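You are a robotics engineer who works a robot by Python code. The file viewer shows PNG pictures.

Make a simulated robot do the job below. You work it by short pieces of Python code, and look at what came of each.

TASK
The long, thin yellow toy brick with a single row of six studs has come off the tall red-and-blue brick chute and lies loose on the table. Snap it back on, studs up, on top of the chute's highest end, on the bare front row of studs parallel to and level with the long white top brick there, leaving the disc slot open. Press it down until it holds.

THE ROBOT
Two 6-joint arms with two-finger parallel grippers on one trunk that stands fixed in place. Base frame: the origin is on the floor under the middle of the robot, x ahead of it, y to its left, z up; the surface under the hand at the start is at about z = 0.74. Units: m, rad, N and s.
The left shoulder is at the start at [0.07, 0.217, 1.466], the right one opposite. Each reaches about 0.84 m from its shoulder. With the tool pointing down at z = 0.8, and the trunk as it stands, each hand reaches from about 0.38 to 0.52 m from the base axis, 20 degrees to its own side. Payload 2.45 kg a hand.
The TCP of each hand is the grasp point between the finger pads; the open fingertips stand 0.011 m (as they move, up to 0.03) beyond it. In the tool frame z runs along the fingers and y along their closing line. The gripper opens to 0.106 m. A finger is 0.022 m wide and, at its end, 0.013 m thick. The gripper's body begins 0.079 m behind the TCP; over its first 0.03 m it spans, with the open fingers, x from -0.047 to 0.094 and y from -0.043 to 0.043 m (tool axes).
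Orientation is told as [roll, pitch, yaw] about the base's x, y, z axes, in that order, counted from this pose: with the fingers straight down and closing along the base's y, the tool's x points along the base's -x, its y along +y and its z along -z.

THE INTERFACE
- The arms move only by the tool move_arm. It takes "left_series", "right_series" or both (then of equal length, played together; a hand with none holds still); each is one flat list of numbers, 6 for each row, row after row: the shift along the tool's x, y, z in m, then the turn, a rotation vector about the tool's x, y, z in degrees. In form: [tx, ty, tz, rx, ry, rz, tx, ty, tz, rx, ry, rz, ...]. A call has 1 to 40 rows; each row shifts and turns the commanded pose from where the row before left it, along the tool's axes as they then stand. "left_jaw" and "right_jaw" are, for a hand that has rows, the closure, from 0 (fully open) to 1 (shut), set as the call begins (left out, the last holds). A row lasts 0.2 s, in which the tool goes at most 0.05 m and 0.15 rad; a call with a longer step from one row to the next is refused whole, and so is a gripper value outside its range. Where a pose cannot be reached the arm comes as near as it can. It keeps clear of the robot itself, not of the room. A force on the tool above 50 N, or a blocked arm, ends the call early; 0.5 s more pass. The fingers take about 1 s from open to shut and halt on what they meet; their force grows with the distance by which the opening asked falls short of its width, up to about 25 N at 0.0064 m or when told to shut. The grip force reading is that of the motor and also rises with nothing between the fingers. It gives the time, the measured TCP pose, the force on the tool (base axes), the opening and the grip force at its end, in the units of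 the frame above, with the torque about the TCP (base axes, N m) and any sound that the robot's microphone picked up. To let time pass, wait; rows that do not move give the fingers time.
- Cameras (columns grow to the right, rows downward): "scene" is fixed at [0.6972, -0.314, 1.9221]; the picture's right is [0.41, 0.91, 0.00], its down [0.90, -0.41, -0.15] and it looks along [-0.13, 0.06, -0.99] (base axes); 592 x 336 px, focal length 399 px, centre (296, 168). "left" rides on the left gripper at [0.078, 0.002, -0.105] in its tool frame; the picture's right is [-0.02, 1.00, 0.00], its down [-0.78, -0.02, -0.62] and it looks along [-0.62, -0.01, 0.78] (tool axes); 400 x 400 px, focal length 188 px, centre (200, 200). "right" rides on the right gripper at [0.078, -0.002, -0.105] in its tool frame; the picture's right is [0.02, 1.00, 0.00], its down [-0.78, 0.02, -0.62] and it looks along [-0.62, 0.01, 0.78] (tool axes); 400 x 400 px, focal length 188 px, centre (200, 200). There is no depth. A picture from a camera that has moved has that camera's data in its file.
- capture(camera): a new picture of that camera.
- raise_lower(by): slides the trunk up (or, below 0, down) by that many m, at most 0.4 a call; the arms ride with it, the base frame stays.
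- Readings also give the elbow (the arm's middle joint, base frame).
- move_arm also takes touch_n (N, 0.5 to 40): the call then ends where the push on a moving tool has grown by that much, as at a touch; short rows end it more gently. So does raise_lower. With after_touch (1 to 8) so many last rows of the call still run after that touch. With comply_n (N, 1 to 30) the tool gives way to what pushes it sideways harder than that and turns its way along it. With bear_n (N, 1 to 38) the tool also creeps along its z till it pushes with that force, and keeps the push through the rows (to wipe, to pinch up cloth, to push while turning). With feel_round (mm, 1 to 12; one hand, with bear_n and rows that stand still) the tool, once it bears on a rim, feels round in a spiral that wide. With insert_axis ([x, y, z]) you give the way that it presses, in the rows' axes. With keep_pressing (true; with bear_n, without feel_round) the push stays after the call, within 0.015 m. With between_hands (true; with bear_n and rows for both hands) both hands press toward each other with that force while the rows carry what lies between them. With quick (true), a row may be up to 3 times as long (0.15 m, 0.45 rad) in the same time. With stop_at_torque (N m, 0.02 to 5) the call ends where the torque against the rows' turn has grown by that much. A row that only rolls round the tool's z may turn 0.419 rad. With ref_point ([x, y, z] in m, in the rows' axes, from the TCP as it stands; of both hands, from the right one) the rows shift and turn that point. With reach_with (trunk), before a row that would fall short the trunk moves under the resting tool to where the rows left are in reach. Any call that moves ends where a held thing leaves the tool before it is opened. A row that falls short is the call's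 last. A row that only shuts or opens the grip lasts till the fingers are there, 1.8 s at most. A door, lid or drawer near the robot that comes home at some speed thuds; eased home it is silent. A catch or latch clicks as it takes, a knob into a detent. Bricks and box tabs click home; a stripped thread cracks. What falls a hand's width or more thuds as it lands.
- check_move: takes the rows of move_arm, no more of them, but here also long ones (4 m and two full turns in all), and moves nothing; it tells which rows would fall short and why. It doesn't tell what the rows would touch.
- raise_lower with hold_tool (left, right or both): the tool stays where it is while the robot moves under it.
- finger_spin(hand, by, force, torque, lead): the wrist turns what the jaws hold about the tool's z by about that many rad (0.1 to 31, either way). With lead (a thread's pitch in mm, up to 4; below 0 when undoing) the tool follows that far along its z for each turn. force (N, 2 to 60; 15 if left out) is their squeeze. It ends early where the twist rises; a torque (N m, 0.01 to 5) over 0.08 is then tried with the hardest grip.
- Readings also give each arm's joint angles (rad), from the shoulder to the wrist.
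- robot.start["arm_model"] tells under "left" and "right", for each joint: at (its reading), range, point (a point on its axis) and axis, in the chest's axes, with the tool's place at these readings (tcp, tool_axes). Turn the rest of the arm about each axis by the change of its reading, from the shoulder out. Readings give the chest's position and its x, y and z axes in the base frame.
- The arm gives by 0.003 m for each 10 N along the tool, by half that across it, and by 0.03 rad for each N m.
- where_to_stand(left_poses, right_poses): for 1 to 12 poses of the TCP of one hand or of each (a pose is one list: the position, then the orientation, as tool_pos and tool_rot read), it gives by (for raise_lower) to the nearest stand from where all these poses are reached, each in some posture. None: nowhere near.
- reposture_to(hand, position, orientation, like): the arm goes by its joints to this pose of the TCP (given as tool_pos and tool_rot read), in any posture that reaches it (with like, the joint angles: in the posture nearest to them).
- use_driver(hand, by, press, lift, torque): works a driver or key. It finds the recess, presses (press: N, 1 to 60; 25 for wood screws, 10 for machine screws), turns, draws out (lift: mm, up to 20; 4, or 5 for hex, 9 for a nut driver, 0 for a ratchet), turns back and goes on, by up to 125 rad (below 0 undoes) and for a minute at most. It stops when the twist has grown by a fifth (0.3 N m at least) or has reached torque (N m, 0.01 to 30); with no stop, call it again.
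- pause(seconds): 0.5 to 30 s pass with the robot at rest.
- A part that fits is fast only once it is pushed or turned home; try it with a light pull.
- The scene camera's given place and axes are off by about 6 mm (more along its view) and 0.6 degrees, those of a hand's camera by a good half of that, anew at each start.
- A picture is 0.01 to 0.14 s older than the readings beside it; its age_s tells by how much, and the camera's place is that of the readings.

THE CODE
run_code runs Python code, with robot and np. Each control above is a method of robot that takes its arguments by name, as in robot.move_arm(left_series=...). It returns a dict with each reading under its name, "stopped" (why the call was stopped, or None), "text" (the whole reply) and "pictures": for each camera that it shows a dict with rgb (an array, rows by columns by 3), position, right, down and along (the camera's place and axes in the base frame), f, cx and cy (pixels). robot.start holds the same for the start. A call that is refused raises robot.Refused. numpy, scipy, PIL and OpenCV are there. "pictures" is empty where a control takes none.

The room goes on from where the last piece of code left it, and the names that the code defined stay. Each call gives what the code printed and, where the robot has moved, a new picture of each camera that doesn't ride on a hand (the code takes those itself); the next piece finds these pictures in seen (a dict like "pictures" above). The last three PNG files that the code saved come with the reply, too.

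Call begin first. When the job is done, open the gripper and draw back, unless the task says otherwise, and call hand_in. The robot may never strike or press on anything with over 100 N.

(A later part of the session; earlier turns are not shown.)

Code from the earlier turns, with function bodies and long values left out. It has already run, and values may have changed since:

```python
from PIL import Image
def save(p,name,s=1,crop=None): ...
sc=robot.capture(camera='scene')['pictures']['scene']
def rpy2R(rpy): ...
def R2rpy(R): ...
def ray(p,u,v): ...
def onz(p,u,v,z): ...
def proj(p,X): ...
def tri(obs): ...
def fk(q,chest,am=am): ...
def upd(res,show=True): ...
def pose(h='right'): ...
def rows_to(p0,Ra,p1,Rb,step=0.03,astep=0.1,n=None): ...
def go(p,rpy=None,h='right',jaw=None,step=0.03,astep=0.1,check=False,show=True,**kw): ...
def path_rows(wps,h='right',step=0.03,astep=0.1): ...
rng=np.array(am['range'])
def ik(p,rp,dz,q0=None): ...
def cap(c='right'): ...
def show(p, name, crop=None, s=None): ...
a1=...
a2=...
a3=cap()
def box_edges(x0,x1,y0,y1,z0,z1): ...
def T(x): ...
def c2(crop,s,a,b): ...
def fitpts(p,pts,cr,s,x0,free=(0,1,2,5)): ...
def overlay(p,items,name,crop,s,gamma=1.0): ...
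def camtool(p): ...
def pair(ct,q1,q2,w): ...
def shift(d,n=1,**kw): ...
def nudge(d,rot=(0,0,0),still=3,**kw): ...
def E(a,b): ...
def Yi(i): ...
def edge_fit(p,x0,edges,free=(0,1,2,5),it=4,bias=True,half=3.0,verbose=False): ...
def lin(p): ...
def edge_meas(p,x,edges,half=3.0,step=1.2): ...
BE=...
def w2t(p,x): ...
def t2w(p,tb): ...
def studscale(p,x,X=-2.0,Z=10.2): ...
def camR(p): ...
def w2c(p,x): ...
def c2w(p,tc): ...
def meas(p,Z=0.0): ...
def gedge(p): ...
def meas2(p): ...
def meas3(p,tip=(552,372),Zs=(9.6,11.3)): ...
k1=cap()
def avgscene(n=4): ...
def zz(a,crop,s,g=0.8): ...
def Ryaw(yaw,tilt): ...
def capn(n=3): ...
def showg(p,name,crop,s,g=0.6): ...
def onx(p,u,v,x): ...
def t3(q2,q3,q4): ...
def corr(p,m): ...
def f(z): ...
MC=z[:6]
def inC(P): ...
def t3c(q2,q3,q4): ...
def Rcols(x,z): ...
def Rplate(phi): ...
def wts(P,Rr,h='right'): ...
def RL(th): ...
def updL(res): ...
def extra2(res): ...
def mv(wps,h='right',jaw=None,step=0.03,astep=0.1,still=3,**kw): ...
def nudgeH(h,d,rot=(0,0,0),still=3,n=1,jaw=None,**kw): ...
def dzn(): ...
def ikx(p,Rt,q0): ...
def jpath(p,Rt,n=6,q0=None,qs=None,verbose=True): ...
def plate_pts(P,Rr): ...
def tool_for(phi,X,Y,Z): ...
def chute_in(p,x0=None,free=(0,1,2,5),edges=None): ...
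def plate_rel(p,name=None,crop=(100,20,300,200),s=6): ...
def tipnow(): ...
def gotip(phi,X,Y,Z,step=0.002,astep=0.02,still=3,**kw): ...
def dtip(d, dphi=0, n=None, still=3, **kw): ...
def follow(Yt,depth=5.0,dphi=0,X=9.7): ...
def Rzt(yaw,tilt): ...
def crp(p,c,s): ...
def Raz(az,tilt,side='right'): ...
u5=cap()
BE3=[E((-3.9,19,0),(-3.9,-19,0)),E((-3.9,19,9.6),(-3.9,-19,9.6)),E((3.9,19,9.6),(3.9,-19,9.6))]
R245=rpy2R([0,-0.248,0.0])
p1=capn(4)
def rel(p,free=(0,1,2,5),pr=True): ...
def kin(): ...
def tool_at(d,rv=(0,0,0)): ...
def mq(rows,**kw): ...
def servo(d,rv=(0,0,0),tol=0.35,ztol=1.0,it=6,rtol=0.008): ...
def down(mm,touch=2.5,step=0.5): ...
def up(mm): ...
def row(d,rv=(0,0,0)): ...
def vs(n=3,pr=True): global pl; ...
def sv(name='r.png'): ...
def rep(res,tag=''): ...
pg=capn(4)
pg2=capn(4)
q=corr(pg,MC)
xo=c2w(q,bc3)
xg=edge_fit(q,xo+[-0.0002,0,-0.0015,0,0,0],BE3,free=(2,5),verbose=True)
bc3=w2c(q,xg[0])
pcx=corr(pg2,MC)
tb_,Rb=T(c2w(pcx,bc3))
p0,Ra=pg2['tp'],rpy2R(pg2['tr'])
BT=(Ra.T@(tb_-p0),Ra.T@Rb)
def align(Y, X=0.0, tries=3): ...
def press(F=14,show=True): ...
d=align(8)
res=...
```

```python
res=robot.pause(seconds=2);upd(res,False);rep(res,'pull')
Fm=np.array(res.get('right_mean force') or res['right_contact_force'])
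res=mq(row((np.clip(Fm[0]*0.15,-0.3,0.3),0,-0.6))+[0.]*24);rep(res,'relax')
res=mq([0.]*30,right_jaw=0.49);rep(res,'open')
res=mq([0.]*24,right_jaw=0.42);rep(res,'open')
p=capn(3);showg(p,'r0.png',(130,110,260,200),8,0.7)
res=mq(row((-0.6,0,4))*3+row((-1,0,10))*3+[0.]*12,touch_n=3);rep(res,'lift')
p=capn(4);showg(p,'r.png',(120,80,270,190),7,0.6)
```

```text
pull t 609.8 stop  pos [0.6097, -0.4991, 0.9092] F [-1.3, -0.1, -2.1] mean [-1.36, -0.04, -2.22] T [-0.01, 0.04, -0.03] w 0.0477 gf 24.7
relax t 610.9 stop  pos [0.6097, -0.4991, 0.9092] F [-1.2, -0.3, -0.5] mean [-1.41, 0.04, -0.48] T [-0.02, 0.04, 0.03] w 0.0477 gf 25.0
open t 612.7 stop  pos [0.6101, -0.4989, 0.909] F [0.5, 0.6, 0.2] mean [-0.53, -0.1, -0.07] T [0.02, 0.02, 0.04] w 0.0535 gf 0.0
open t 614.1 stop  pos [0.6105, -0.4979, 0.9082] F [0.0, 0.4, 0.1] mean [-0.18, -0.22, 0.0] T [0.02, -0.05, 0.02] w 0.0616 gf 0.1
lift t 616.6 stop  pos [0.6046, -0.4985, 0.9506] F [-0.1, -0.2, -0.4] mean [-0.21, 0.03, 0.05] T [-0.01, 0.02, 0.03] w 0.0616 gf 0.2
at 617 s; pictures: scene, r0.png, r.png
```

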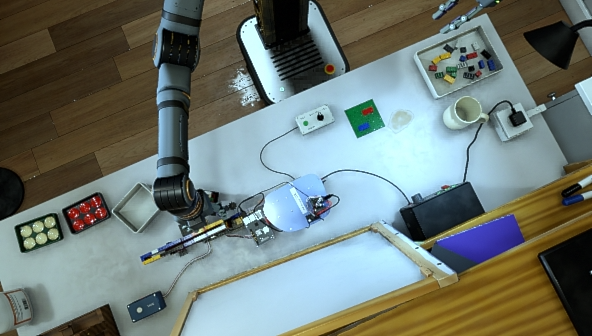

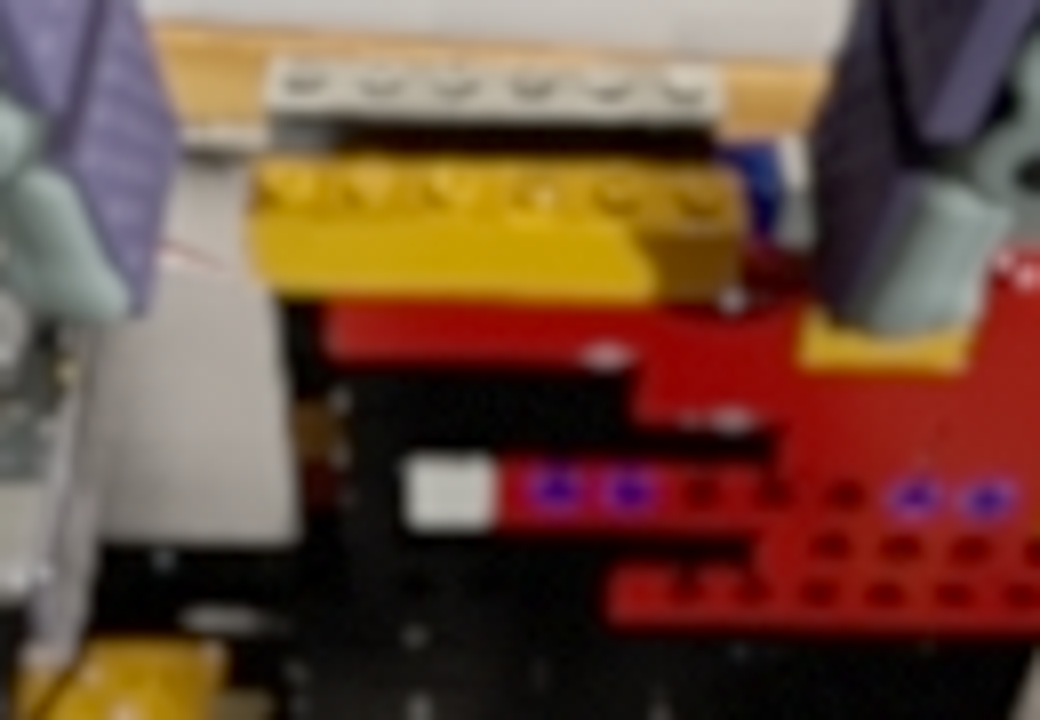

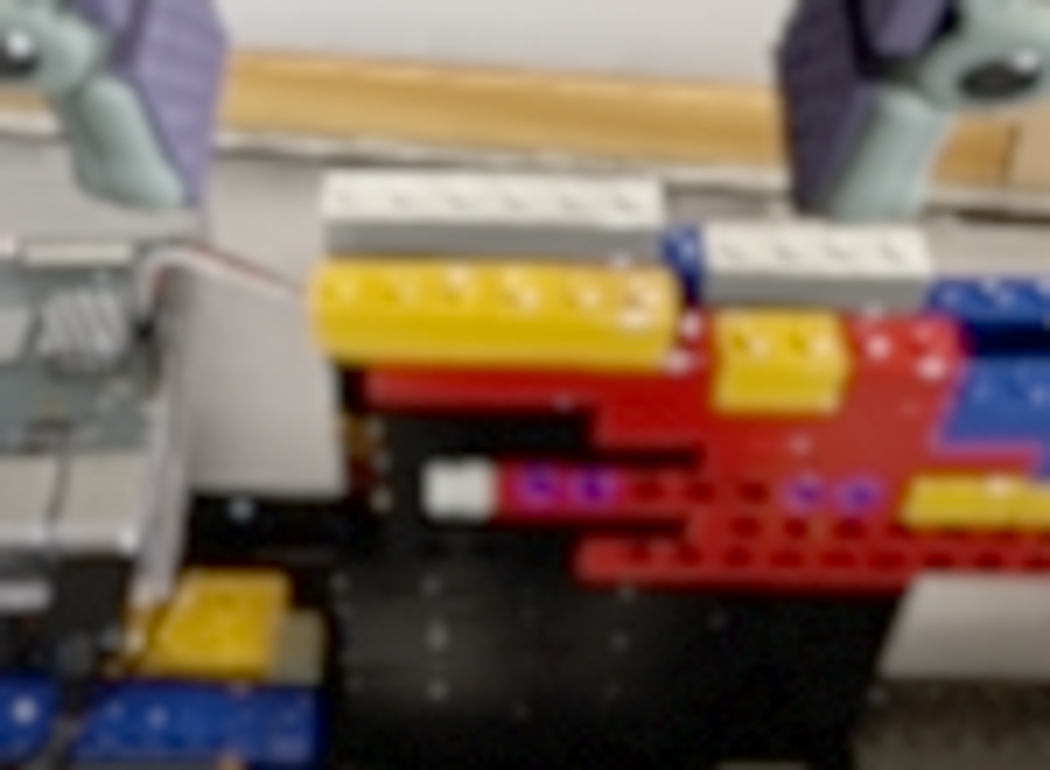

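```python
res=mv([(np.array([0.59,-0.47,0.975]),rpy2R([0,-0.3,0])),(np.array([0.60,-0.40,0.95]),rpy2R([0,-0.35,0]))],step=0.02,jaw=0.0)
pP=capn(4);showg(pP,'r0.png',(100,50,300,220),5,0.6)
for k,v in list(globals().items()):
    if isinstance(v,dict) and 'rgb' in v and 'position' in v:
        print(k,np.round(v['position'],3),np.round(v['along'],2),np.asarray(v['rgb']).shape[:2],end=' | ')
```

```text
t 618.6 stop None pos [0.5988, -0.3998, 0.9499] rot [0.0, -0.347, 0.0] F [-0.9, -0.5, 0.5] T [-0.01, -0.02, 0.02] w 0.1055 gf 0.0 {}
sc [ 0.697 -0.314  1.922] [-0.13  0.06 -0.99] (336, 592) | l [0.318 0.242 0.982] [ 0.8  -0.01 -0.6 ] (400, 400) | r [ 0.265 -0.5    1.123] [ 0.62  0.01 -0.78] (400, 400) | p [ 0.503 -0.501  1.033] [ 0.8   0.01 -0.6 ] (400, 400) | a1 [ 0.295 -0.399  0.978] [ 0.83  0.01 -0.56] (400, 400) | a2 [ 0.421 -0.462  1.056] [ 0.82  0.01 -0.57] (400, 400) | a3 [ 0.495 -0.502  1.015] [ 0.82  0.01 -0.56] (400, 400) | a4 [ 0.529 -0.502  1.001] [ 0.88  0.01 -0.48] (400, 400) | a5 [ 0.525 -0.524  0.977] [ 0.9   0.02 -0.44] (400, 400) | a6 [ 0.509 -0.498  0.992] [ 0.83  0.01 -0.56] (400, 400) | b1 [ 0.311 -0.401  0.89 ] [ 0.8   0.02 -0.61] (400, 400) | b2 [ 0.277 -0.404  0.853] [ 0.8   0.02 -0.61] (400, 400) | b3 [ 0.276 -0.403  0.852] [ 0.79  0.02 -0.61] (400, 400) | b4 [ 0.308 -0.403  0.855] [ 0.79  0.01 -0.61] (400, 400) | b5 [ 0.308 -0.402  0.851] [ 0.8   0.01 -0.61] (400, 400) | b6 [ 0.309 -0.403  0.854] [ 0.79  0.01 -0.61] (400, 400) | b7 [ 0.309 -0.404  0.883] [ 0.79  0.01 -0.61] (400, 400) | c1 [ 0.502 -0.51   1.021] [ 0.79  0.01 -0.61] (400, 400) | c2_ [ 0.503 -0.511  1.002] [ 0.79  0.01 -0.61] (400, 400) | e2 [ 0.507 -0.506  0.991] [ 0.79  0.01 -0.61] (400, 400) | c3 [ 0.504 -0.506  0.996] [ 0.79  0.01 -0.61] (400, 400) | c4 [ 0.506 -0.507  0.993] [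 0.79  0.01 -0.61] (400, 400) | c5 [ 0.505 -0.508  0.99 ] [ 0.79  0.01 -0.61] (400, 400) | c6 [ 0.507 -0.508  0.99 ] [ 0.8   0.01 -0.61] (400, 400) | c7 [ 0.506 -0.506  0.986] [ 0.8   0.01 -0.6 ] (400, 400) | c8 [ 0.506 -0.508  0.99 ] [ 0.79  0.01 -0.61] (400, 400) | c9 [ 0.506 -0.508  0.999] [ 0.79  0.01 -0.61] (400, 400) | d1 [ 0.506 -0.508  0.992] [ 0.79  0.01 -0.61] (400, 400) | d2 [ 0.507 -0.509  0.99 ] [ 0.79  0.01 -0.61] (400, 400) | d3 [ 0.506 -0.508  0.99 ] [ 0.79  0.01 -0.61] (400, 400) | d4 [ 0.505 -0.507  0.989] [ 0.79  0.01 -0.61] (400, 400) | d5 [ 0.504 -0.506  0.986] [ 0.8  0.  -0.6] (400, 400) | e1 [ 0.505 -0.506  0.988] [ 0.8   0.01 -0.61] (400, 400) | f1 [ 0.507 -0.509  0.99 ] [ 0.79  0.01 -0.61] (400, 400) | g1 [ 0.507 -0.508  0.99 ] [ 0.79  0.01 -0.61] (400, 400) | g2 [ 0.503 -0.51   1.016] [ 0.79  0.01 -0.61] (400, 400) | h1 [ 0.506 -0.509  1.003] [ 0.84  0.01 -0.54] (400, 400) | h2 [ 0.505 -0.51   0.992] [ 0.84  0.01 -0.54] (400, 400) | h3 [ 0.506 -0.507  0.991] [ 0.84  0.01 -0.54] (400, 400) | h4 [ 0.504 -0.507  0.991] [ 0.84  0.01 -0.54] (400, 400) | h5 [ 0.507 -0.508  0.992] [ 0.84  0.01 -0.54] (400, 400) | h6 [ 0.507 -0.508  1.004] [ 0.84  0.01 -0.54] (400, 400) | k1 [ 0.443 -0.451  1.064] [ 0.83  0.01 -0.56] (400, 400) | s2 [ 0.697 -0.314  1.922] [-0.13  0.06 -0.99] (336, 592) | k2 [ 0.62  -0.44   1.059] [-0.01 -0.57 -0.82] (400, 400) | k3 [ 0.616 -0.481  1.046] [-0.01 -0.57 -0.82] (400, 400) | k4 [ 0.621 -0.526  1.013] [ 0.04 -0.81 -0.58] (400, 400) | q [ 0.314 -0.386  0.856] [ 0.79  0.01 -0.61] (400, 400) | m1 [ 0.621 -0.479  1.042] [ 0.   -0.57 -0.82] (400, 400) | m2 [ 0.621 -0.479  1.042] [ 0.   -0.57 -0.82] (400, 400) | n1 [0.377 0.163 0.964] [ 0.01  0.06 -1.  ] (400, 400) | n2 [0.379 0.159 0.92 ] [ 0.01  0.06 -1.  ] (400, 400) | n3 [0.38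  0.161 0.904] [ 0.01  0.06 -1.  ] (400, 400) | n4 [0.379 0.157 0.914] [ 0.01  0.06 -1.  ] (400, 400) | n5 [0.479 0.048 0.906] [ 0.02  0.06 -1.  ] (400, 400) | o1 [ 0.522 -0.049  0.93 ] [ 0.01  0.23 -0.97] (400, 400) | oc [ 0.517 -0.055  0.894] [ 0.02  0.24 -0.97] (400, 400) | pc [ 0.306 -0.389  0.855] [ 0.8   0.04 -0.61] (400, 400) | o2 [ 0.518 -0.054  0.912] [ 0.01  0.23 -0.97] (400, 400) | o3 [ 0.517 -0.053  0.897] [ 0.01  0.24 -0.97] (400, 400) | o4 [ 0.472 -0.492  1.058] [ 0.97 -0.04 -0.23] (400, 400) | o5 [ 0.469 -0.49   1.017] [ 0.97 -0.03 -0.24] (400, 400) | o6 [ 0.467 -0.503  1.007] [ 0.97  0.01 -0.23] (400, 400) | o7 [ 0.467 -0.502  0.999] [ 0.97  0.01 -0.23] (400, 400) | o8 [ 0.47  -0.502  1.004] [ 0.97  0.01 -0.24] (400, 400) | o9 [ 0.472 -0.503  0.992] [ 0.97  0.01 -0.24] (400, 400) | o10 [ 0.472 -0.502  0.988] [ 0.97  0.01 -0.23] (400, 400) | o11 [ 0.472 -0.496  0.981] [ 0.97 -0.04 -0.23] (400, 400) | o12 [ 0.47  -0.514  0.956] [ 0.97 -0.11 -0.2 ] (400, 400) | o13 [ 0.472 -0.563  0.946] [ 0.97 -0.12 -0.2 ] (400, 400) | o14 [ 0.517 -0.054  0.896] [ 0.02  0.23 -0.97] (400, 400) | q1_ [ 0.407 -0.636  0.971] [ 0.82 -0.43 -0.39] (400, 400) | qc [ 0.47  -0.738  0.967] [-0.09  0.26 -0.96] (400, 400) | q2_ [ 0.429 -0.739  0.938] [ 0.76  0.32 -0.56] (400, 400) | q3_ [ 0.488 -0.75   0.873] [ 0.76  0.32 -0.56] (400, 400) | q4_ [ 0.424 -0.748  0.874] [ 0.76  0.32 -0.56] (400, 400) | q5_ [ 0.346 -0.694  0.895] [ 0.68  0.14 -0.72] (400, 400) | q6_ [ 0.472 -0.742  0.968] [-0.09  0.27 -0.96] (400, 400) | q7_ [ 0.476 -0.753  0.93 ] [-0.08  0.31 -0.95] (400, 400) | q8_ [ 0.478 -0.754  0.9  ] [-0.08  0.31 -0.95] (400, 400) | q9_ [ 0.476 -0.753  0.961] [-0.08  0.31 -0.95] (400, 400) | u1 [ 0.413 -0.414  0.898] [-0.02  0.32 -0.95] (400, 400) | u2 [ 0.397 -0.386  0.948] [ 0.24  0.02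 -0.97] (400, 400) | uc [ 0.401 -0.386  0.947] [ 0.24  0.02 -0.97] (400, 400) | u3 [ 0.387 -0.386  0.897] [ 0.25  0.01 -0.97] (400, 400) | u4 [ 0.389 -0.383  0.898] [ 0.25  0.01 -0.97] (400, 400) | u5 [ 0.26  -0.386  0.817] [ 1.    0.01 -0.03] (400, 400) | pg [ 0.31  -0.387  0.854] [ 0.8   0.01 -0.61] (400, 400) | pg2 [ 0.308 -0.386  0.895] [ 0.79  0.01 -0.61] (400, 400) | qq [ 0.302 -0.389  0.853] [ 0.8   0.03 -0.6 ] (400, 400) | p1 [ 0.501 -0.51   1.028] [ 0.8   0.01 -0.6 ] (400, 400) | pcx [ 0.311 -0.385  0.896] [ 0.79  0.01 -0.61] (400, 400) | pl [ 0.507 -0.5    0.99 ] [ 0.8   0.01 -0.6 ] (400, 400) | pa [ 0.547 -0.512  0.983] [ 0.98  0.02 -0.2 ] (400, 400) | pb [ 0.533 -0.513  0.986] [ 0.95  0.02 -0.3 ] (400, 400) | pP [ 0.49  -0.401  1.023] [ 0.85  0.01 -0.53] (400, 400) |
at 619 s; pictures: scene, r0.png
```

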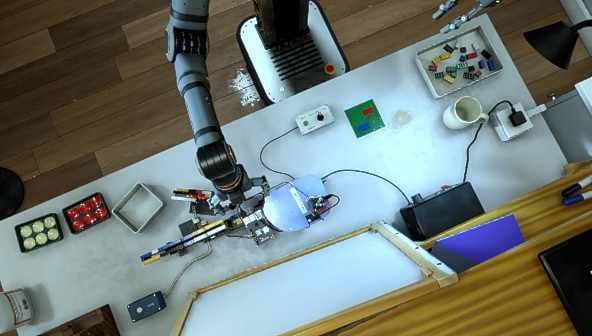

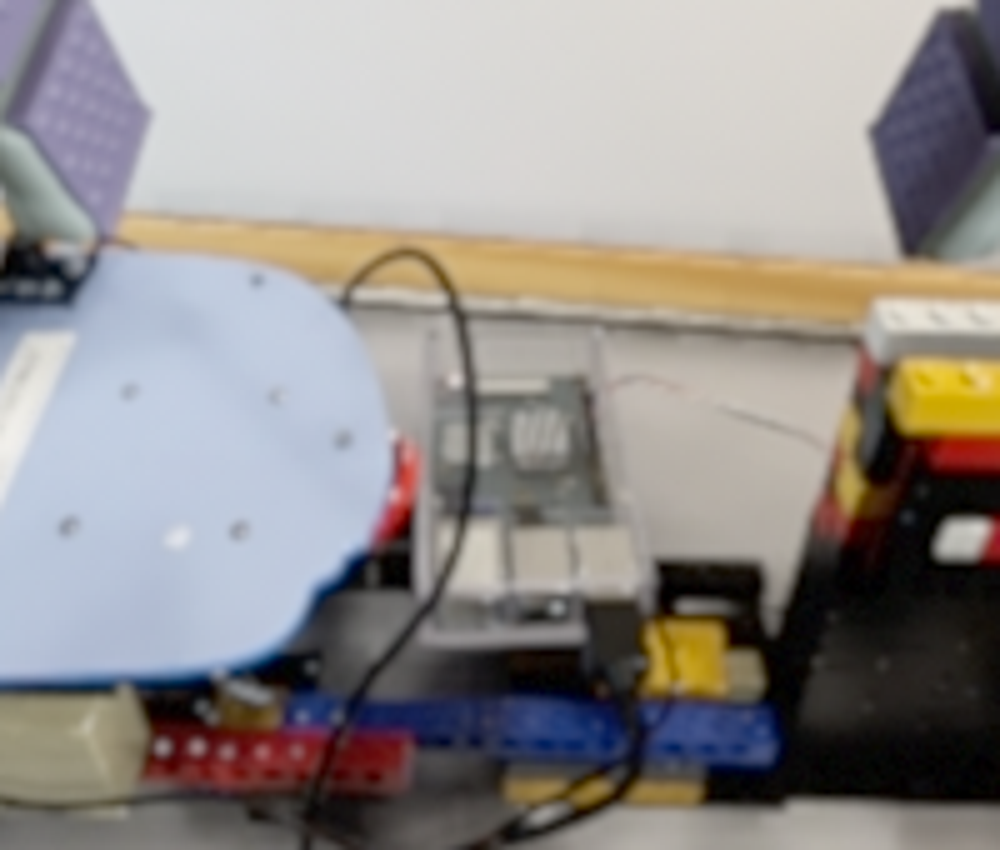

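```python
def tile(ps,crops,s,name,g=0.65,axis=1):
    ims=[]
    for p,c in zip(ps,crops):
        showg(p,'t.png',c,s,g);ims.append(np.array(Image.open('t.png')))
    Image.fromarray(np.concatenate(ims,axis)).save(name)
tile([a3,p1],[(220,60,360,220)]*2,5,'r0.png')
tile([a2,k1],[(170,110,280,230)]*2,6,'r1.png')
tile([a1,u5],[(140,150,260,250)]*2,6,'r2.png')
```

```text
at 619 s; pictures: r1.png, t.png, r2.png
```

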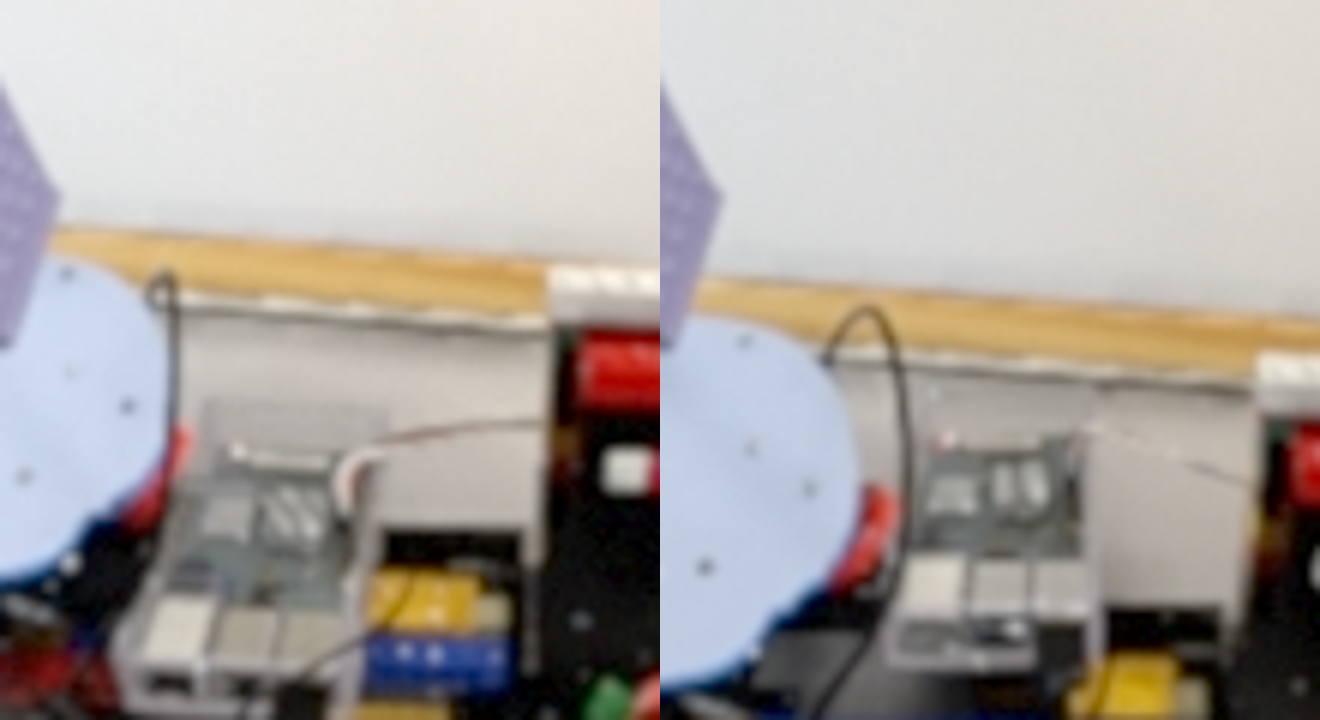

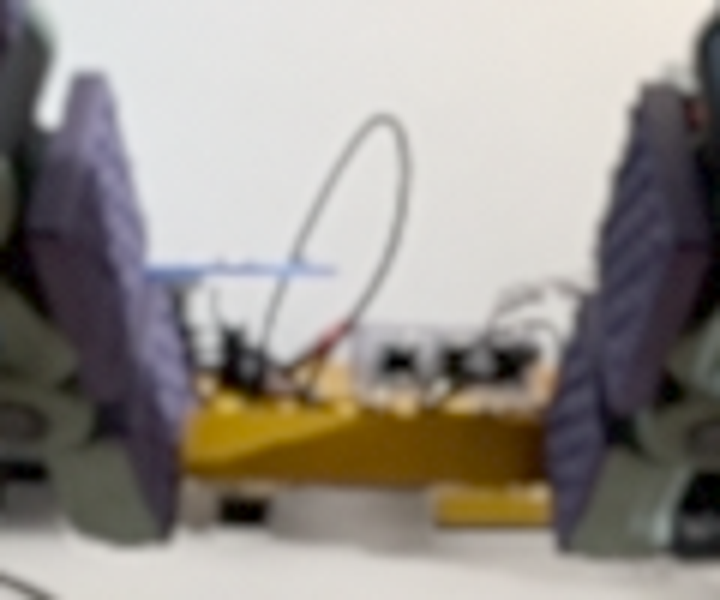

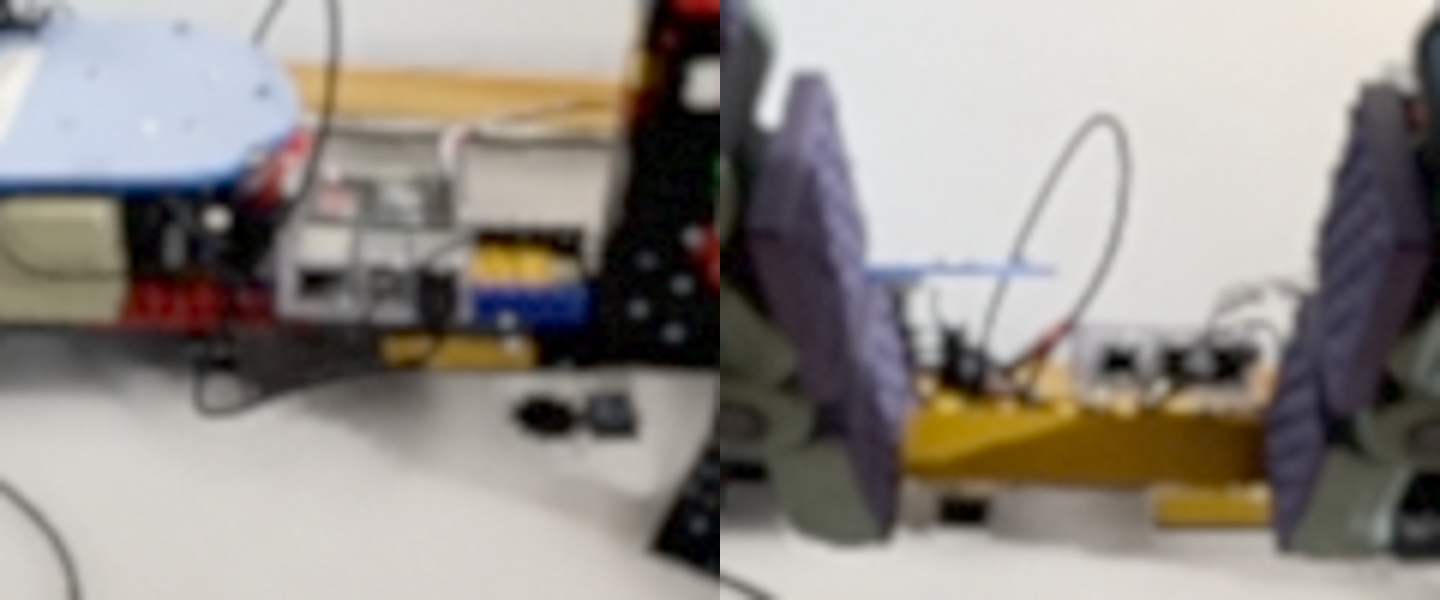

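```python
ims=[]
for p_,c in ((a3,(230,50,370,200)),(p1,(230,50,370,200))):
    showg(p_,'/tmp/t.png',c,5,0.65);ims.append(np.array(Image.open('/tmp/t.png')))
Image.fromarray(np.concatenate(ims,1)).save('r0.png')
s_now=avgscene(4)
a=np.asarray(sc['rgb']).astype('uint8')[180:260,220:300];b=s_now.astype('uint8')[180:260,220:300]
Image.fromarray(np.concatenate([a,b],1)).resize((160*9,80*9),Image.BICUBIC).save('r1.png')
```

```text
at 619 s; pictures: t.png, r0.png, r1.png
```

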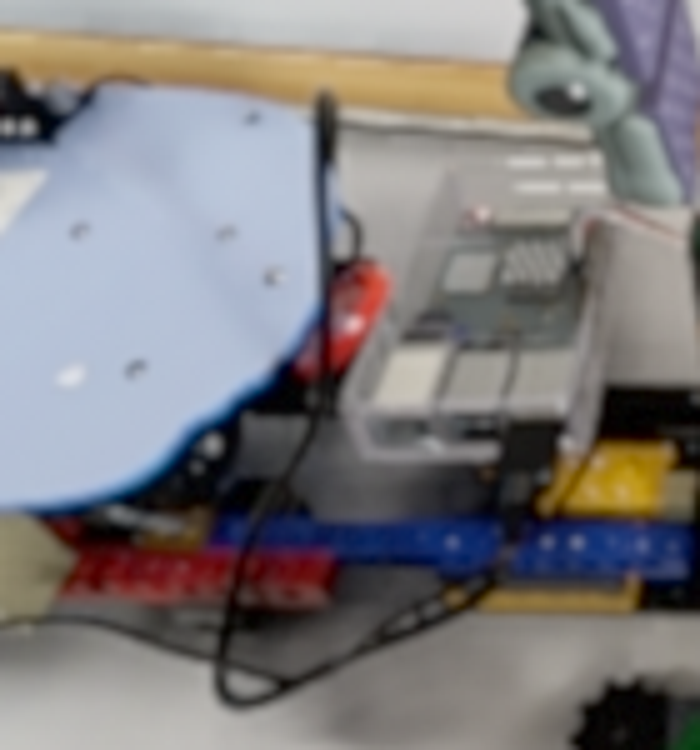

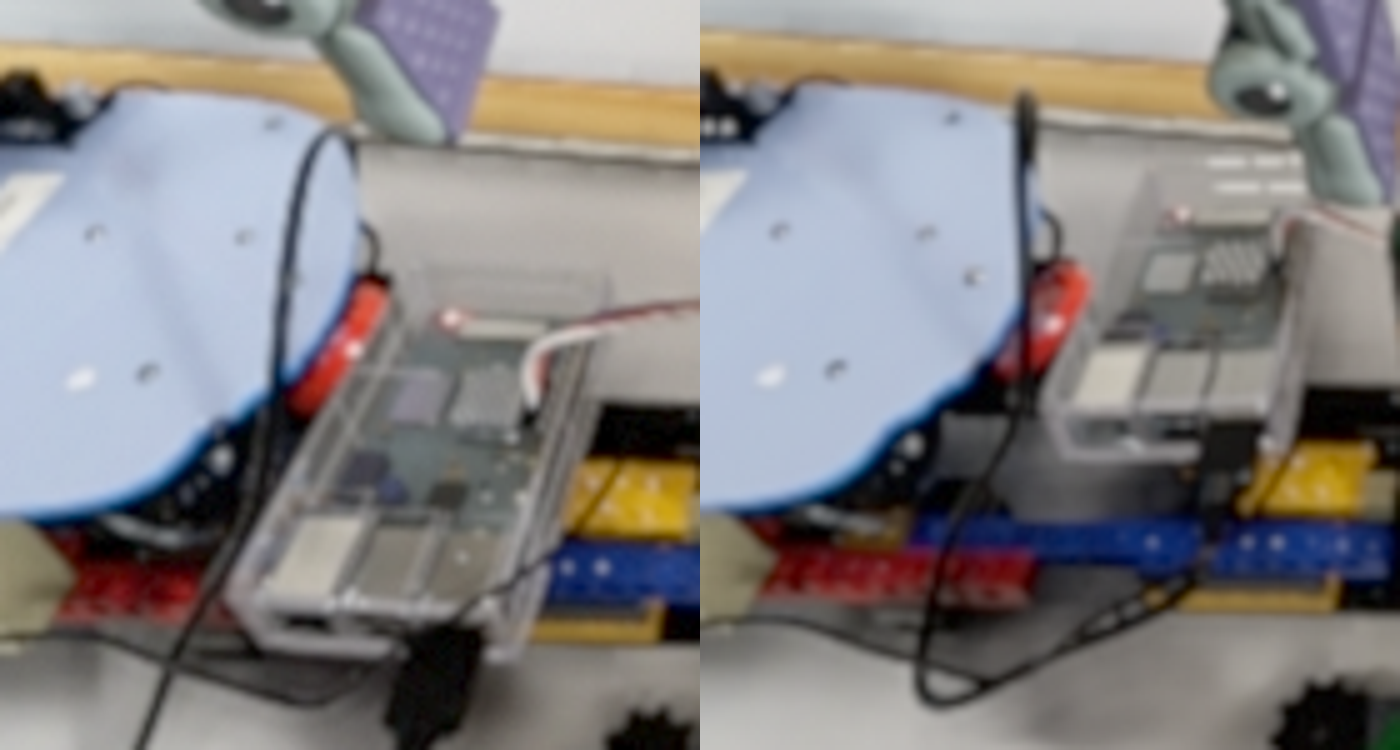

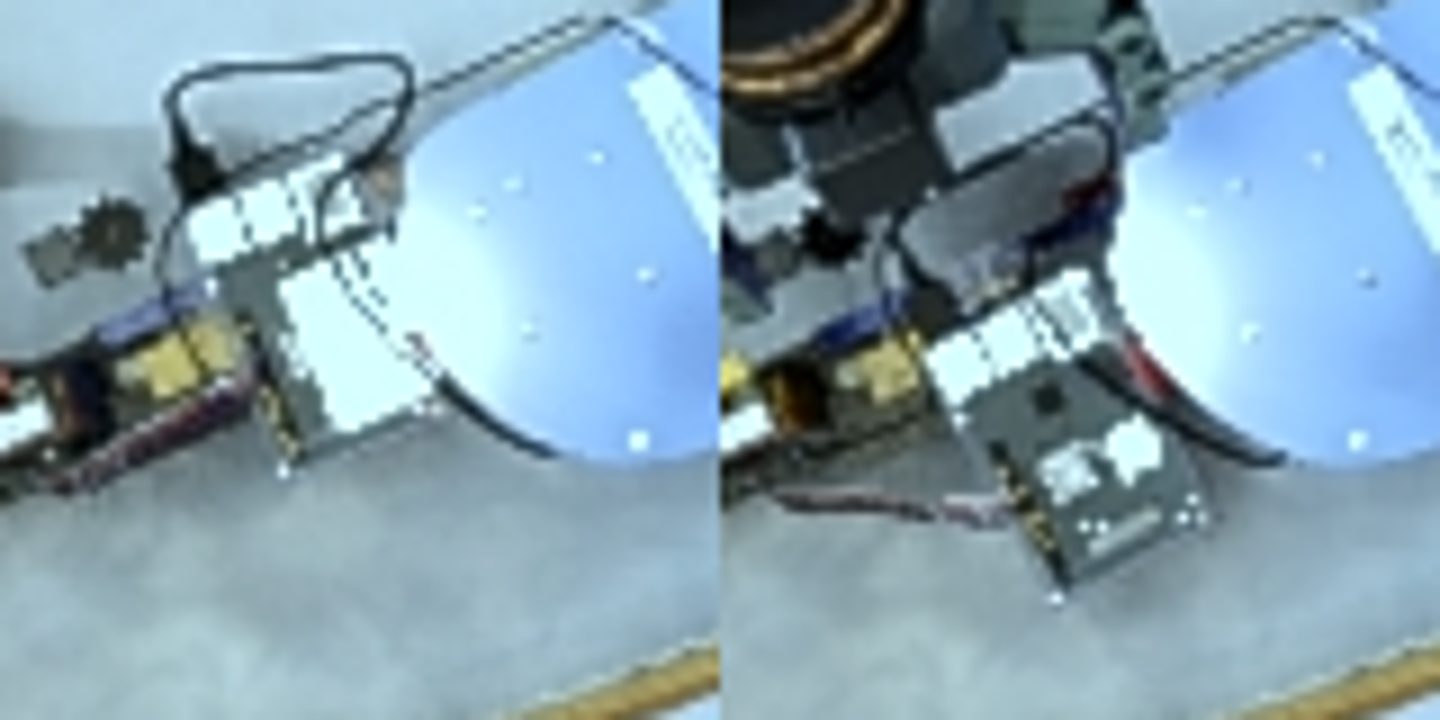

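```python
cA=(230,50,370,200);cB=(170,110,280,230);cC=(140,150,260,250);cD=(100,50,300,220)
def tr_(obs):
    o=[(corr(p_,MC),*c2(c,s,a,b)) for p_,c,s,a,b in obs]
    return tri(o)
print('LED before',tr_([(a3,cA,5,452,320),(a2,cB,6,240,452)]))
print('Eth before',tr_([(a3,cA,5,268,595),(a2,cB,6,140,655),(a1,cC,6,298,255)]))
print('LED after',tr_([(p1,cA,5,482,214),(k1,cB,6,283,440),(pP,cD,5,455,380)]))
print('Eth after',tr_([(p1,cA,5,372,402),(k1,cB,6,240,610),(pP,cD,5,438,595)]))
print('case near-left bottom before',tr_([(a3,cA,5,255,645),(a1,cC,6,280,320)]))
print('case near-right bottom before',tr_([(a3,cA,5,520,658),(a1,cC,6,465,322)]))
print('case near-left bottom after',tr_([(p1,cA,5,362,460),(k1,cB,6,228,665),(pP,cD,5,418,640)]))
print('case far-left top after',tr_([(p1,cA,5,452,165),(k1,cB,6,262,385),(pP,cD,5,432,330)]))
print('yellow near right top',tr_([(p1,cA,5,660,513),(pP,cD,5,725,695)]))
print('yellow far right top',tr_([(p1,cA,5,670,442),(pP,cD,5,722,620),(k1,cB,6,515,655)]))
print('blue near right top',tr_([(p1,cA,5,690,553),(pP,cD,5,778,738)]))
print('black far right top',tr_([(k1,cB,6,565,608),(pP,cD,5,760,563)]))
print('red thing',tr_([(p1,cA,5,385,275),(pP,cD,5,415,445),(k1,cB,6,235,492)]))
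print('loop top',tr_([(p1,cA,5,325,95),(pP,cD,5,405,250),(k1,cB,6,208,310)]))
```

```text
LED before (array([ 0.6702, -0.3812,  0.7806]), [array([-0.1, -0.2]), array([0.1, 0.1])])
Eth before (array([ 0.5896, -0.374 ,  0.7953]), [array([1.1, 0.5]), array([-0.1,  0.3]), array([-0.5, -0.5])])
LED after (array([ 0.7129, -0.3811,  0.7752]), [array([0.3, 0. ]), array([-0.8,  0.3]), array([ 0.6, -0.4])])
Eth after (array([ 0.6317, -0.3837,  0.7939]), [array([ 0.6, -1.8]), array([-0.2, -0.8]), array([0. , 2.9])])
case near-left bottom before (array([ 0.5873, -0.3666,  0.7739]), [array([-0.4, -0.3]), array([0.2, 0.2])])
case near-right bottom before (array([ 0.5874, -0.426 ,  0.774 ]), [array([0.6, 0.5]), array([-0.4, -0.2])])
case near-left bottom after (array([ 0.6267, -0.3789,  0.777 ]), [array([ 0. , -0.3]), array([ 0.2, -0.3]), array([-0.2,  0.8])])
case far-left top after (array([ 0.7179, -0.3739,  0.7943]), [array([0.2, 0.3]), array([-0.3, -0.2]), array([0.3, 0. ])])
yellow near right top (array([ 0.621 , -0.4588,  0.765 ]), [array([-0. , -0.1]), array([0. , 0.1])])
yellow far right top (array([ 0.6365, -0.4595,  0.7724]), [array([ 0.1, -0.3]), array([0.2, 0.1]), array([-0.2,  0.2])])
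blue near right top (array([ 0.6093, -0.4692,  0.7695]), [array([-0. , -0.2]), array([0.1, 0.2])])
black far right top (array([ 0.6552, -0.4743,  0.7685]), [array([-0. ,  0.2]), array([ 0.1, -0.2])])
red thing (array([ 0.6683, -0.3745,  0.8002]), [array([-0.2, -0.5]), array([-0.2,  0.4]), array([0.3, 0.1])])
loop top (array([ 0.6783, -0.3727,  0.8628]), [array([0. , 0.2]), array([ 0.1, -0.4]), array([-0.1,  0.2])])
at 619 s; pictures: none, as the robot has not moved
```

```python
Rl=Raz(0.0,np.radians(42),'right')
print(Rl, ik(np.array([0.69,-0.41,0.91]),Rl,dzn()))
res=mv([(np.array([0.60,-0.40,0.99]),rpy2R([0,-0.45,0]))],jaw=1.0)
w=jpath(np.array([0.66,-0.41,0.96]),Rl)
```

```text
[[ 0.     -0.7431  0.6691]
 [-1.     -0.      0.    ]
 [ 0.     -0.6691 -0.7431]] (array([ 0.52,  0.45,  0.  ,  1.18,  0.52, -1.01, -1.77]), 0.0, array([ 0.23, -0.35,  1.05]))
t 619.8 stop None pos [0.6017, -0.4005, 0.9913] rot [0.003, -0.456, 0.0] F [0.0, 0.5, -0.3] T [0.01, -0.01, 0.0] w 0.0 gf 11.7 {}
q [ 0.42  0.56  0.    1.44  0.59 -1.15 -1.64] err 0.0 [[0.612, -0.401, 0.989], [0.623, -0.402, 0.983], [0.633, -0.404, 0.977], [0.643, -0.406, 0.971], [0.652, -0.408, 0.965], [0.66, -0.41, 0.96]]
at 620 s; pictures: scene
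```

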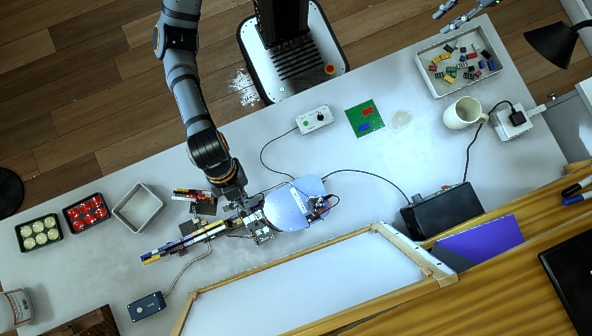

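```python
res=mv(w)
if res:
    res=mv([(np.array([0.705,-0.395,0.905]),Rl)],step=0.02,touch_n=3)
    pS=capn(4);print(pS['position'],pS['along'],pS['right'])
    im=Image.fromarray((255*(np.asarray(pS['rgb'])/255.)**0.6).astype('uint8')).rotate(180).resize((1100,1100),Image.BICUBIC);im.save('r.png')
```

```text
t 624.1 stop None pos [0.6606, -0.4095, 0.9592] rot [-0.729, -0.001, 1.578] F [0.0, -0.6, 0.3] T [0.02, 0.03, -0.01] w 0.0 gf 19.0 {}
t 627.7 stop None pos [0.7022, -0.3941, 0.9046] rot [-0.736, 0.0, 1.565] F [-0.7, 0.8, 0.0] T [-0.01, 0.04, -0.01] w 0.0 gf 18.4 {}
[ 0.6321 -0.4718  0.9842] [ 0.5167  0.619  -0.5915] [-0.7422 -0.0205 -0.67  ]
at 628 s; pictures: scene, r.png
```

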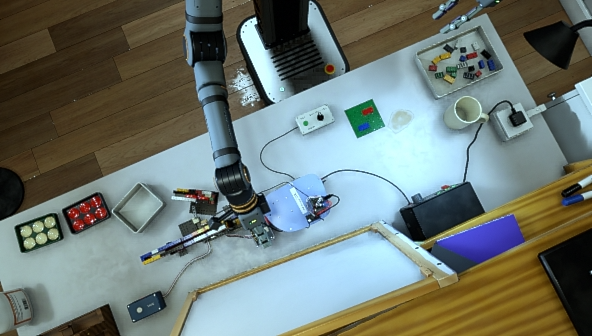

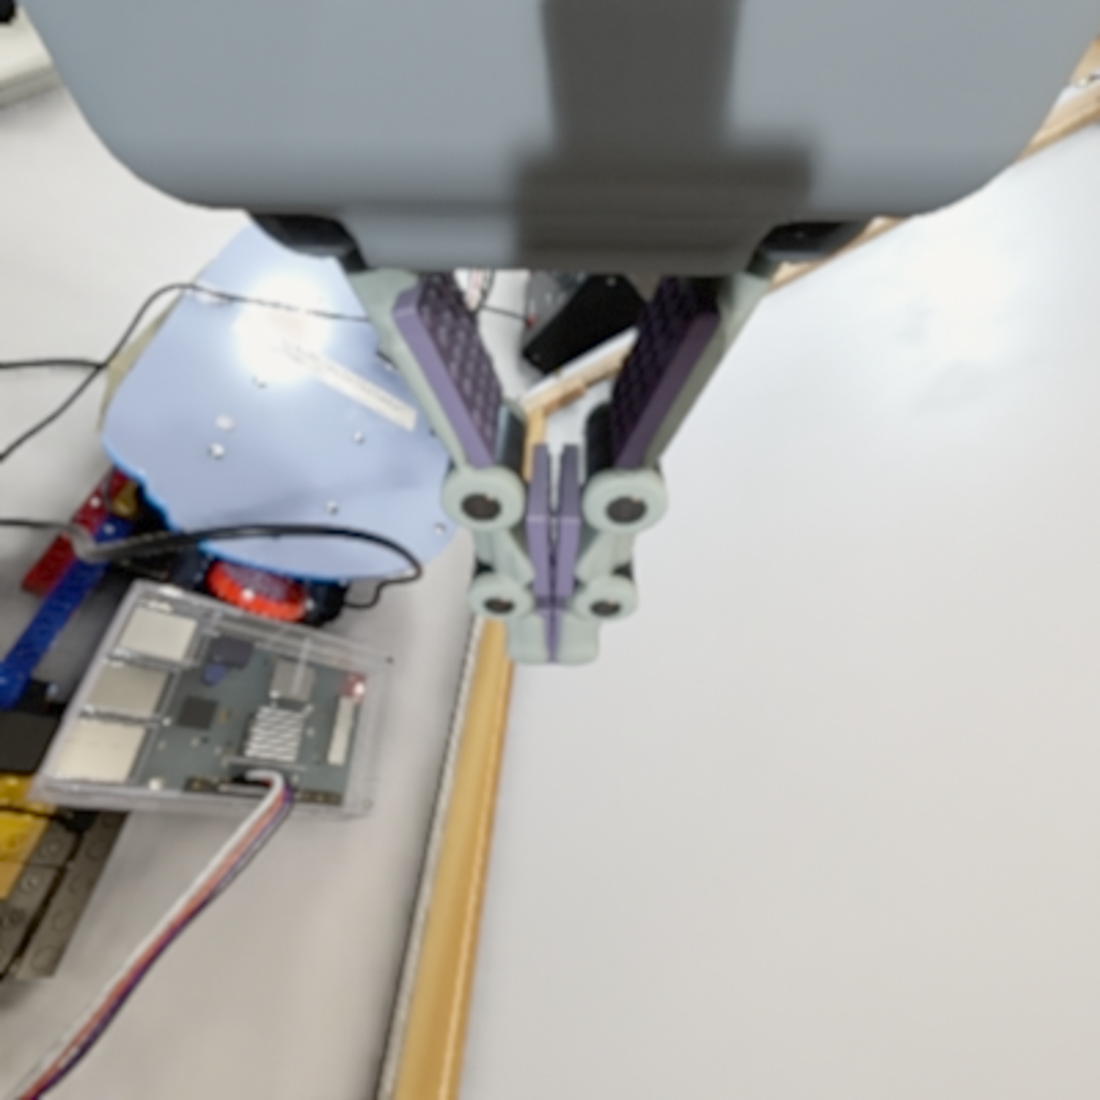

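```python
print('plug root left',tr_([(p1,cA,5,500,422),(pP,cD,5,588,603),(k1,cB,6,375,625)]))
print('plug root right',tr_([(p1,cA,5,556,425),(pP,cD,5,640,600),(k1,cB,6,425,627)]))
print('plug end left',tr_([(p1,cA,5,500,472),(pP,cD,5,592,675)]))
print('plug end right',tr_([(p1,cA,5,553,472),(pP,cD,5,645,675)]))
print('plug before root right',tr_([(a3,cA,5,482,628),(a2,cB,6,322,682)]))
for dz in (-0.2,-0.25,-0.3,-0.35):
    for pit in (-0.05,-0.15,-0.25):
        print(dz,pit,ik(np.array([0.612,-0.425,0.81]),[0,pit,0.05],dz))
print(rng)
res=mv([(np.array([0.66,-0.41,0.96]),Rl)])
w=jpath(np.array([0.585,-0.41,0.96]),rpy2R([0,-0.25,0]))
res=mv(w)
res=mv([(np.array([0.595,-0.41,0.92]),rpy2R([0,-0.25,0]))],jaw=0.68)
pQ=capn(4);showg(pQ,'r.png',(90,30,290,200),6,0.55)
```

```text
plug root left (array([ 0.6254, -0.4213,  0.7998]), [array([ 0.1, -0.9]), array([0.1, 1.3]), array([ 0. , -0.2])])
plug root right (array([ 0.6274, -0.4344,  0.7969]), [array([ 0.1, -0.3]), array([0.1, 0.6]), array([-0.1, -0.2])])
plug end left (array([ 0.6154, -0.4222,  0.79  ]), [array([ 0.3, -2.8]), array([0.2, 3. ])])
plug end right (array([ 0.6164, -0.4351,  0.789 ]), [array([ 0.3, -2.7]), array([0.3, 3. ])])
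plug before root right (array([ 0.5882, -0.4202,  0.7867]), [array([0.3, 0.5]), array([-0.2, -0.3])])
-0.2 -0.05 (array([ 0.92,  0.35,  0.  ,  0.4 ,  0.23, -1.32, -0.38]), 0.0, array([ 0.31, -0.32,  1.12]))
-0.2 -0.15 (array([ 0.73,  0.38,  0.  ,  0.71,  0.33, -1.34, -0.35]), 0.0, array([ 0.28, -0.33,  1.08]))
-0.2 -0.25 (array([ 0.61,  0.41,  0.  ,  0.88,  0.41, -1.3 , -0.32]), 0.0, array([ 0.25, -0.34,  1.06]))
-0.25 -0.05 (array([ 0.83,  0.38,  0.  ,  0.71,  0.27, -1.54, -0.34]), 0.0, array([ 0.29, -0.33,  1.05]))
-0.25 -0.15 (array([ 0.7 ,  0.41,  0.  ,  0.9 ,  0.36, -1.51, -0.3 ]), 0.0, array([ 0.27, -0.34,  1.03]))
-0.25 -0.25 (array([ 0.6 ,  0.45,  0.  ,  1.04,  0.44, -1.44, -0.27]), 0.0, array([ 0.25, -0.35,  1.01]))
-0.3 -0.05 (array([ 0.83,  0.4 ,  0.  ,  0.86,  0.29, -1.68, -0.31]), 0.0, array([ 0.29, -0.33,  1.  ]))
-0.3 -0.15 (array([ 0.72,  0.44,  0.  ,  1.02,  0.38, -1.64, -0.27]), 0.0, array([ 0.27, -0.34,  0.98]))
-0.3 -0.25 (array([ 0.62,  0.48,  0.  ,  1.15,  0.46, -1.57, -0.24]), 0.0, array([ 0.25, -0.35,  0.97]))
-0.35 -0.05 (array([ 0.87,  0.42,  0.  ,  0.95,  0.3 , -1.81, -0.3 ]), 0.0, array([ 0.3 , -0.34,  0.96]))
-0.35 -0.15 (array([ 0.77,  0.46,  0.  ,  1.1 ,  0.39, -1.76, -0.25]), 0.0, array([ 0.28, -0.35,  0.94]))
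-0.35 -0.25 (array([ 0.67,  0.51,  0.  ,  1.23,  0.48, -1.69, -0.21]), 0.0, array([ 0.25, -0.36,  0.93]))
[[-1.1519  2.9671]
 [-0.4014  2.5656]
 [ 0.      0.    ]
 [ 0.0349  2.5133]
 [-2.8623  2.8623]
 [-2.0071  0.9599]
 [-3.002   3.002 ]]
t 629.0 stop None pos [0.661, -0.4124, 0.9612] rot [-0.736, 0.0, 1.565] F [-0.4, 0.4, -0.3] T [-0.01, 0.01, -0.06] w 0.0 gf 18.4 {}
q [ 0.55  0.55  0.    1.42  0.53 -1.74 -0.08] err 0.0 [[0.649, -0.411, 0.96], [0.638, -0.411, 0.957], [0.626, -0.411, 0.956], [0.613, -0.411, 0.956], [0.599, -0.41, 0.957], [0.585, -0.41, 0.96]]
t 633.3 stop None pos [0.5865, -0.4082, 0.9597] rot [-0.003, -0.247, 0.006] F [0.4, -0.3, 0.4] T [0.01, -0.03, -0.01] w 0.0 gf 18.2 {}
t 634.4 stop None pos [0.5917, -0.4101, 0.9194] rot [-0.002, -0.245, 0.001] F [0.1, 0.3, 0.6] T [0.01, 0.02, 0.02] w 0.0341 gf 0.1 {}
at 634 s; pictures: scene, r.png
```

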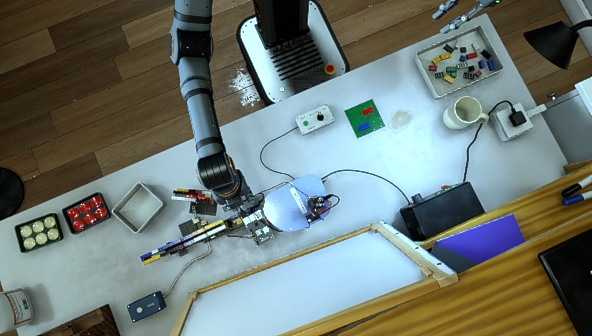

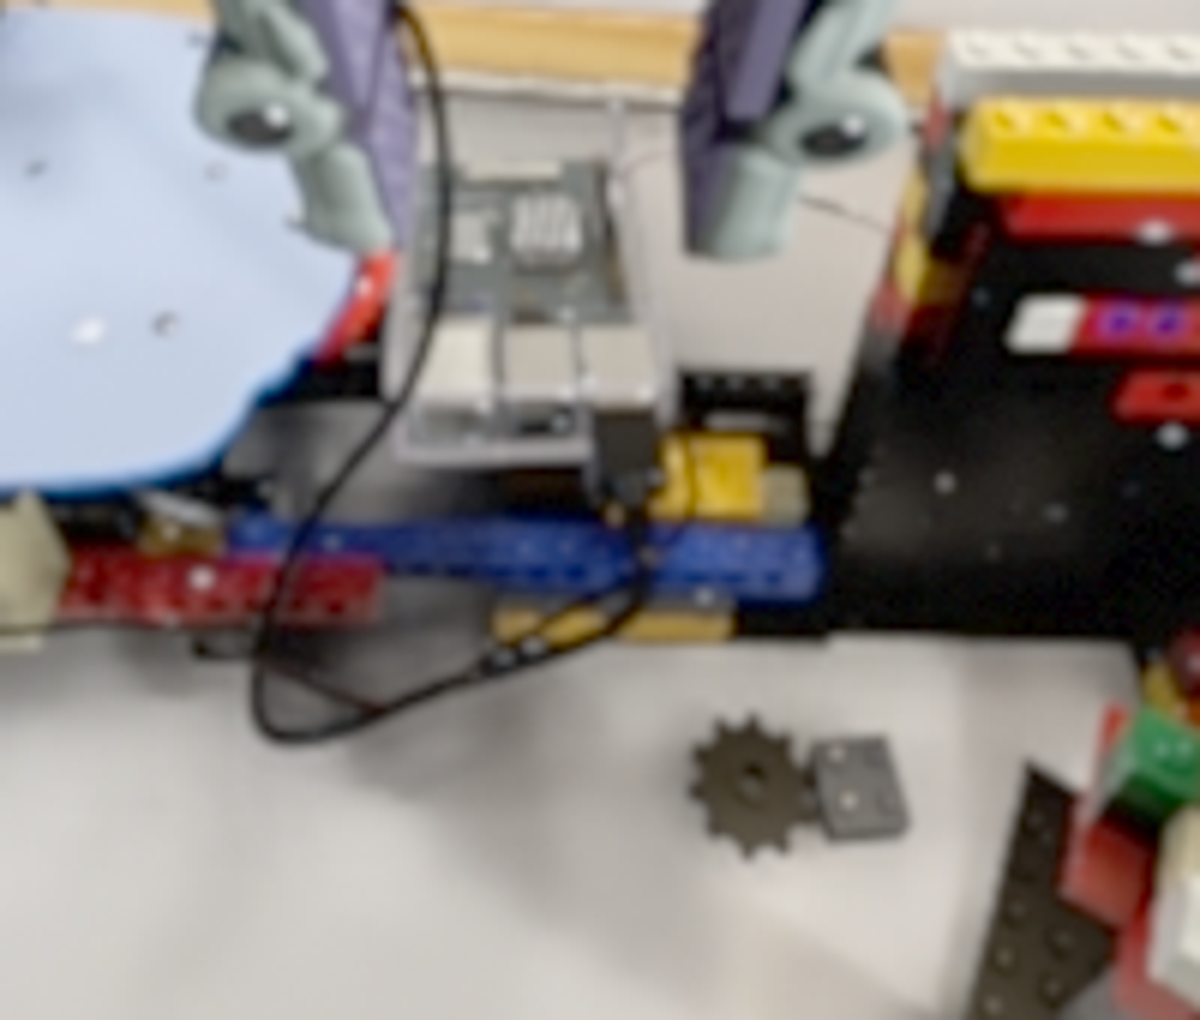

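```python
cQ=(90,30,290,200);pQc=corr(pQ,MC)
print('screw1',tr_([(p1,cA,5,136,370),(pP,cD,5,240,530),(pQ,cQ,6,165,325)]))
zd=tr_([(p1,cA,5,136,370),(pP,cD,5,240,530),(pQ,cQ,6,165,325)])[0][2]
for a,b in ((355,265),(335,320),(300,365),(255,395),(225,445),(170,472),(80,487)):
    print(np.round(onz(pQc,*c2(cQ,6,a,b),zd),4),end=' ')
print()
cS=(0,0,400,400)
print('case near-left top',tr_([(p1,cA,5,342,402),(pQ,cQ,6,383,385),(pS,cS,2.75,140,580)]))
print('case near-right top',tr_([(pQ,cQ,6,672,395),(pS,cS,2.75,30,797)]))
print('case far-left top',tr_([(p1,cA,5,452,165),(pS,cS,2.75,390,660)]))
print('case far-right top',tr_([(pQ,cQ,6,617,103),(pS,cS,2.75,370,803)]))
print('LED',tr_([(p1,cA,5,482,214),(pS,cS,2.75,355,683)]))
print('Eth',tr_([(pQ,cQ,6,415,400),(pS,cS,2.75,137,605)]))
print('plug root R',tr_([(pQ,cQ,6,655,405),(pS,cS,2.75,45,772)]))
print('plug root L',tr_([(pQ,cQ,6,593,405),(pS,cS,2.75,62,722)]))
for a,b in ((597,460),(655,460),(600,495),(650,495)):
    print(np.round(onz(pQc,*c2(cQ,6,a,b),0.797),4),end=' ')
print('\nwheel',tr_([(pQ,cQ,6,320,350),(pS,cS,2.75,212,578)]),tr_([(pQ,cQ,6,390,262),(pS,cS,2.75,300,612)]))
```

```text
screw1 (array([ 0.6259, -0.3381,  0.8207]), [array([-0.1,  0.2]), array([-0. , -0.3]), array([0. , 0.1])])
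[ 0.6416 -0.3724  0.8207] [ 0.6281 -0.3706  0.8207] [ 0.6179 -0.3659  0.8207] [ 0.6113 -0.3589  0.8207] [ 0.6014 -0.356   0.8207] [ 0.5961 -0.3478  0.8207] [ 0.5929 -0.3334  0.8207] 
case near-left top (array([ 0.6252, -0.3814,  0.8052]), [array([ 1.4, -1.9]), array([-1.8,  0.6]), array([-2.7,  0.7])])
case near-right top (array([ 0.6289, -0.4395,  0.7968]), [array([-1.3, -0.6]), array([-2.7,  2.5])])
case far-left top (array([ 0.7059, -0.3813,  0.8071]), [array([0.3, 0. ]), array([ 0.1, -0.4])])
case far-right top (array([ 0.7139, -0.4286,  0.8003]), [array([-0.1, -0.1]), array([-0.1,  0.2])])
LED (array([ 0.7017, -0.3872,  0.7888]), [array([0.8, 0.1]), array([ 0.3, -1.2])])
Eth (array([ 0.6266, -0.3856,  0.7961]), [array([-0.6, -0.4]), array([-0.9,  0.7])])
plug root R (array([ 0.6283, -0.4347,  0.7949]), [array([-0.2, -0.1]), array([-0.4,  0.4])])
plug root L (array([ 0.6261, -0.4224,  0.7971]), [array([-0.7, -0.4]), array([-1.4,  1.2])])
[ 0.6146 -0.4222  0.797 ] [ 0.615  -0.4336  0.797 ] [ 0.6075 -0.4227  0.797 ] [ 0.6078 -0.4322  0.797 ] 
wheel (array([ 0.6419, -0.3633,  0.7891]), [array([-1.2, -0.9]), array([-1.7,  1.4])]) (array([ 0.6707, -0.3704,  0.7902]), [array([2. , 1.9]), array([ 3.3, -2.6])])
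at 634 s; pictures: none, as the robot has not moved
```

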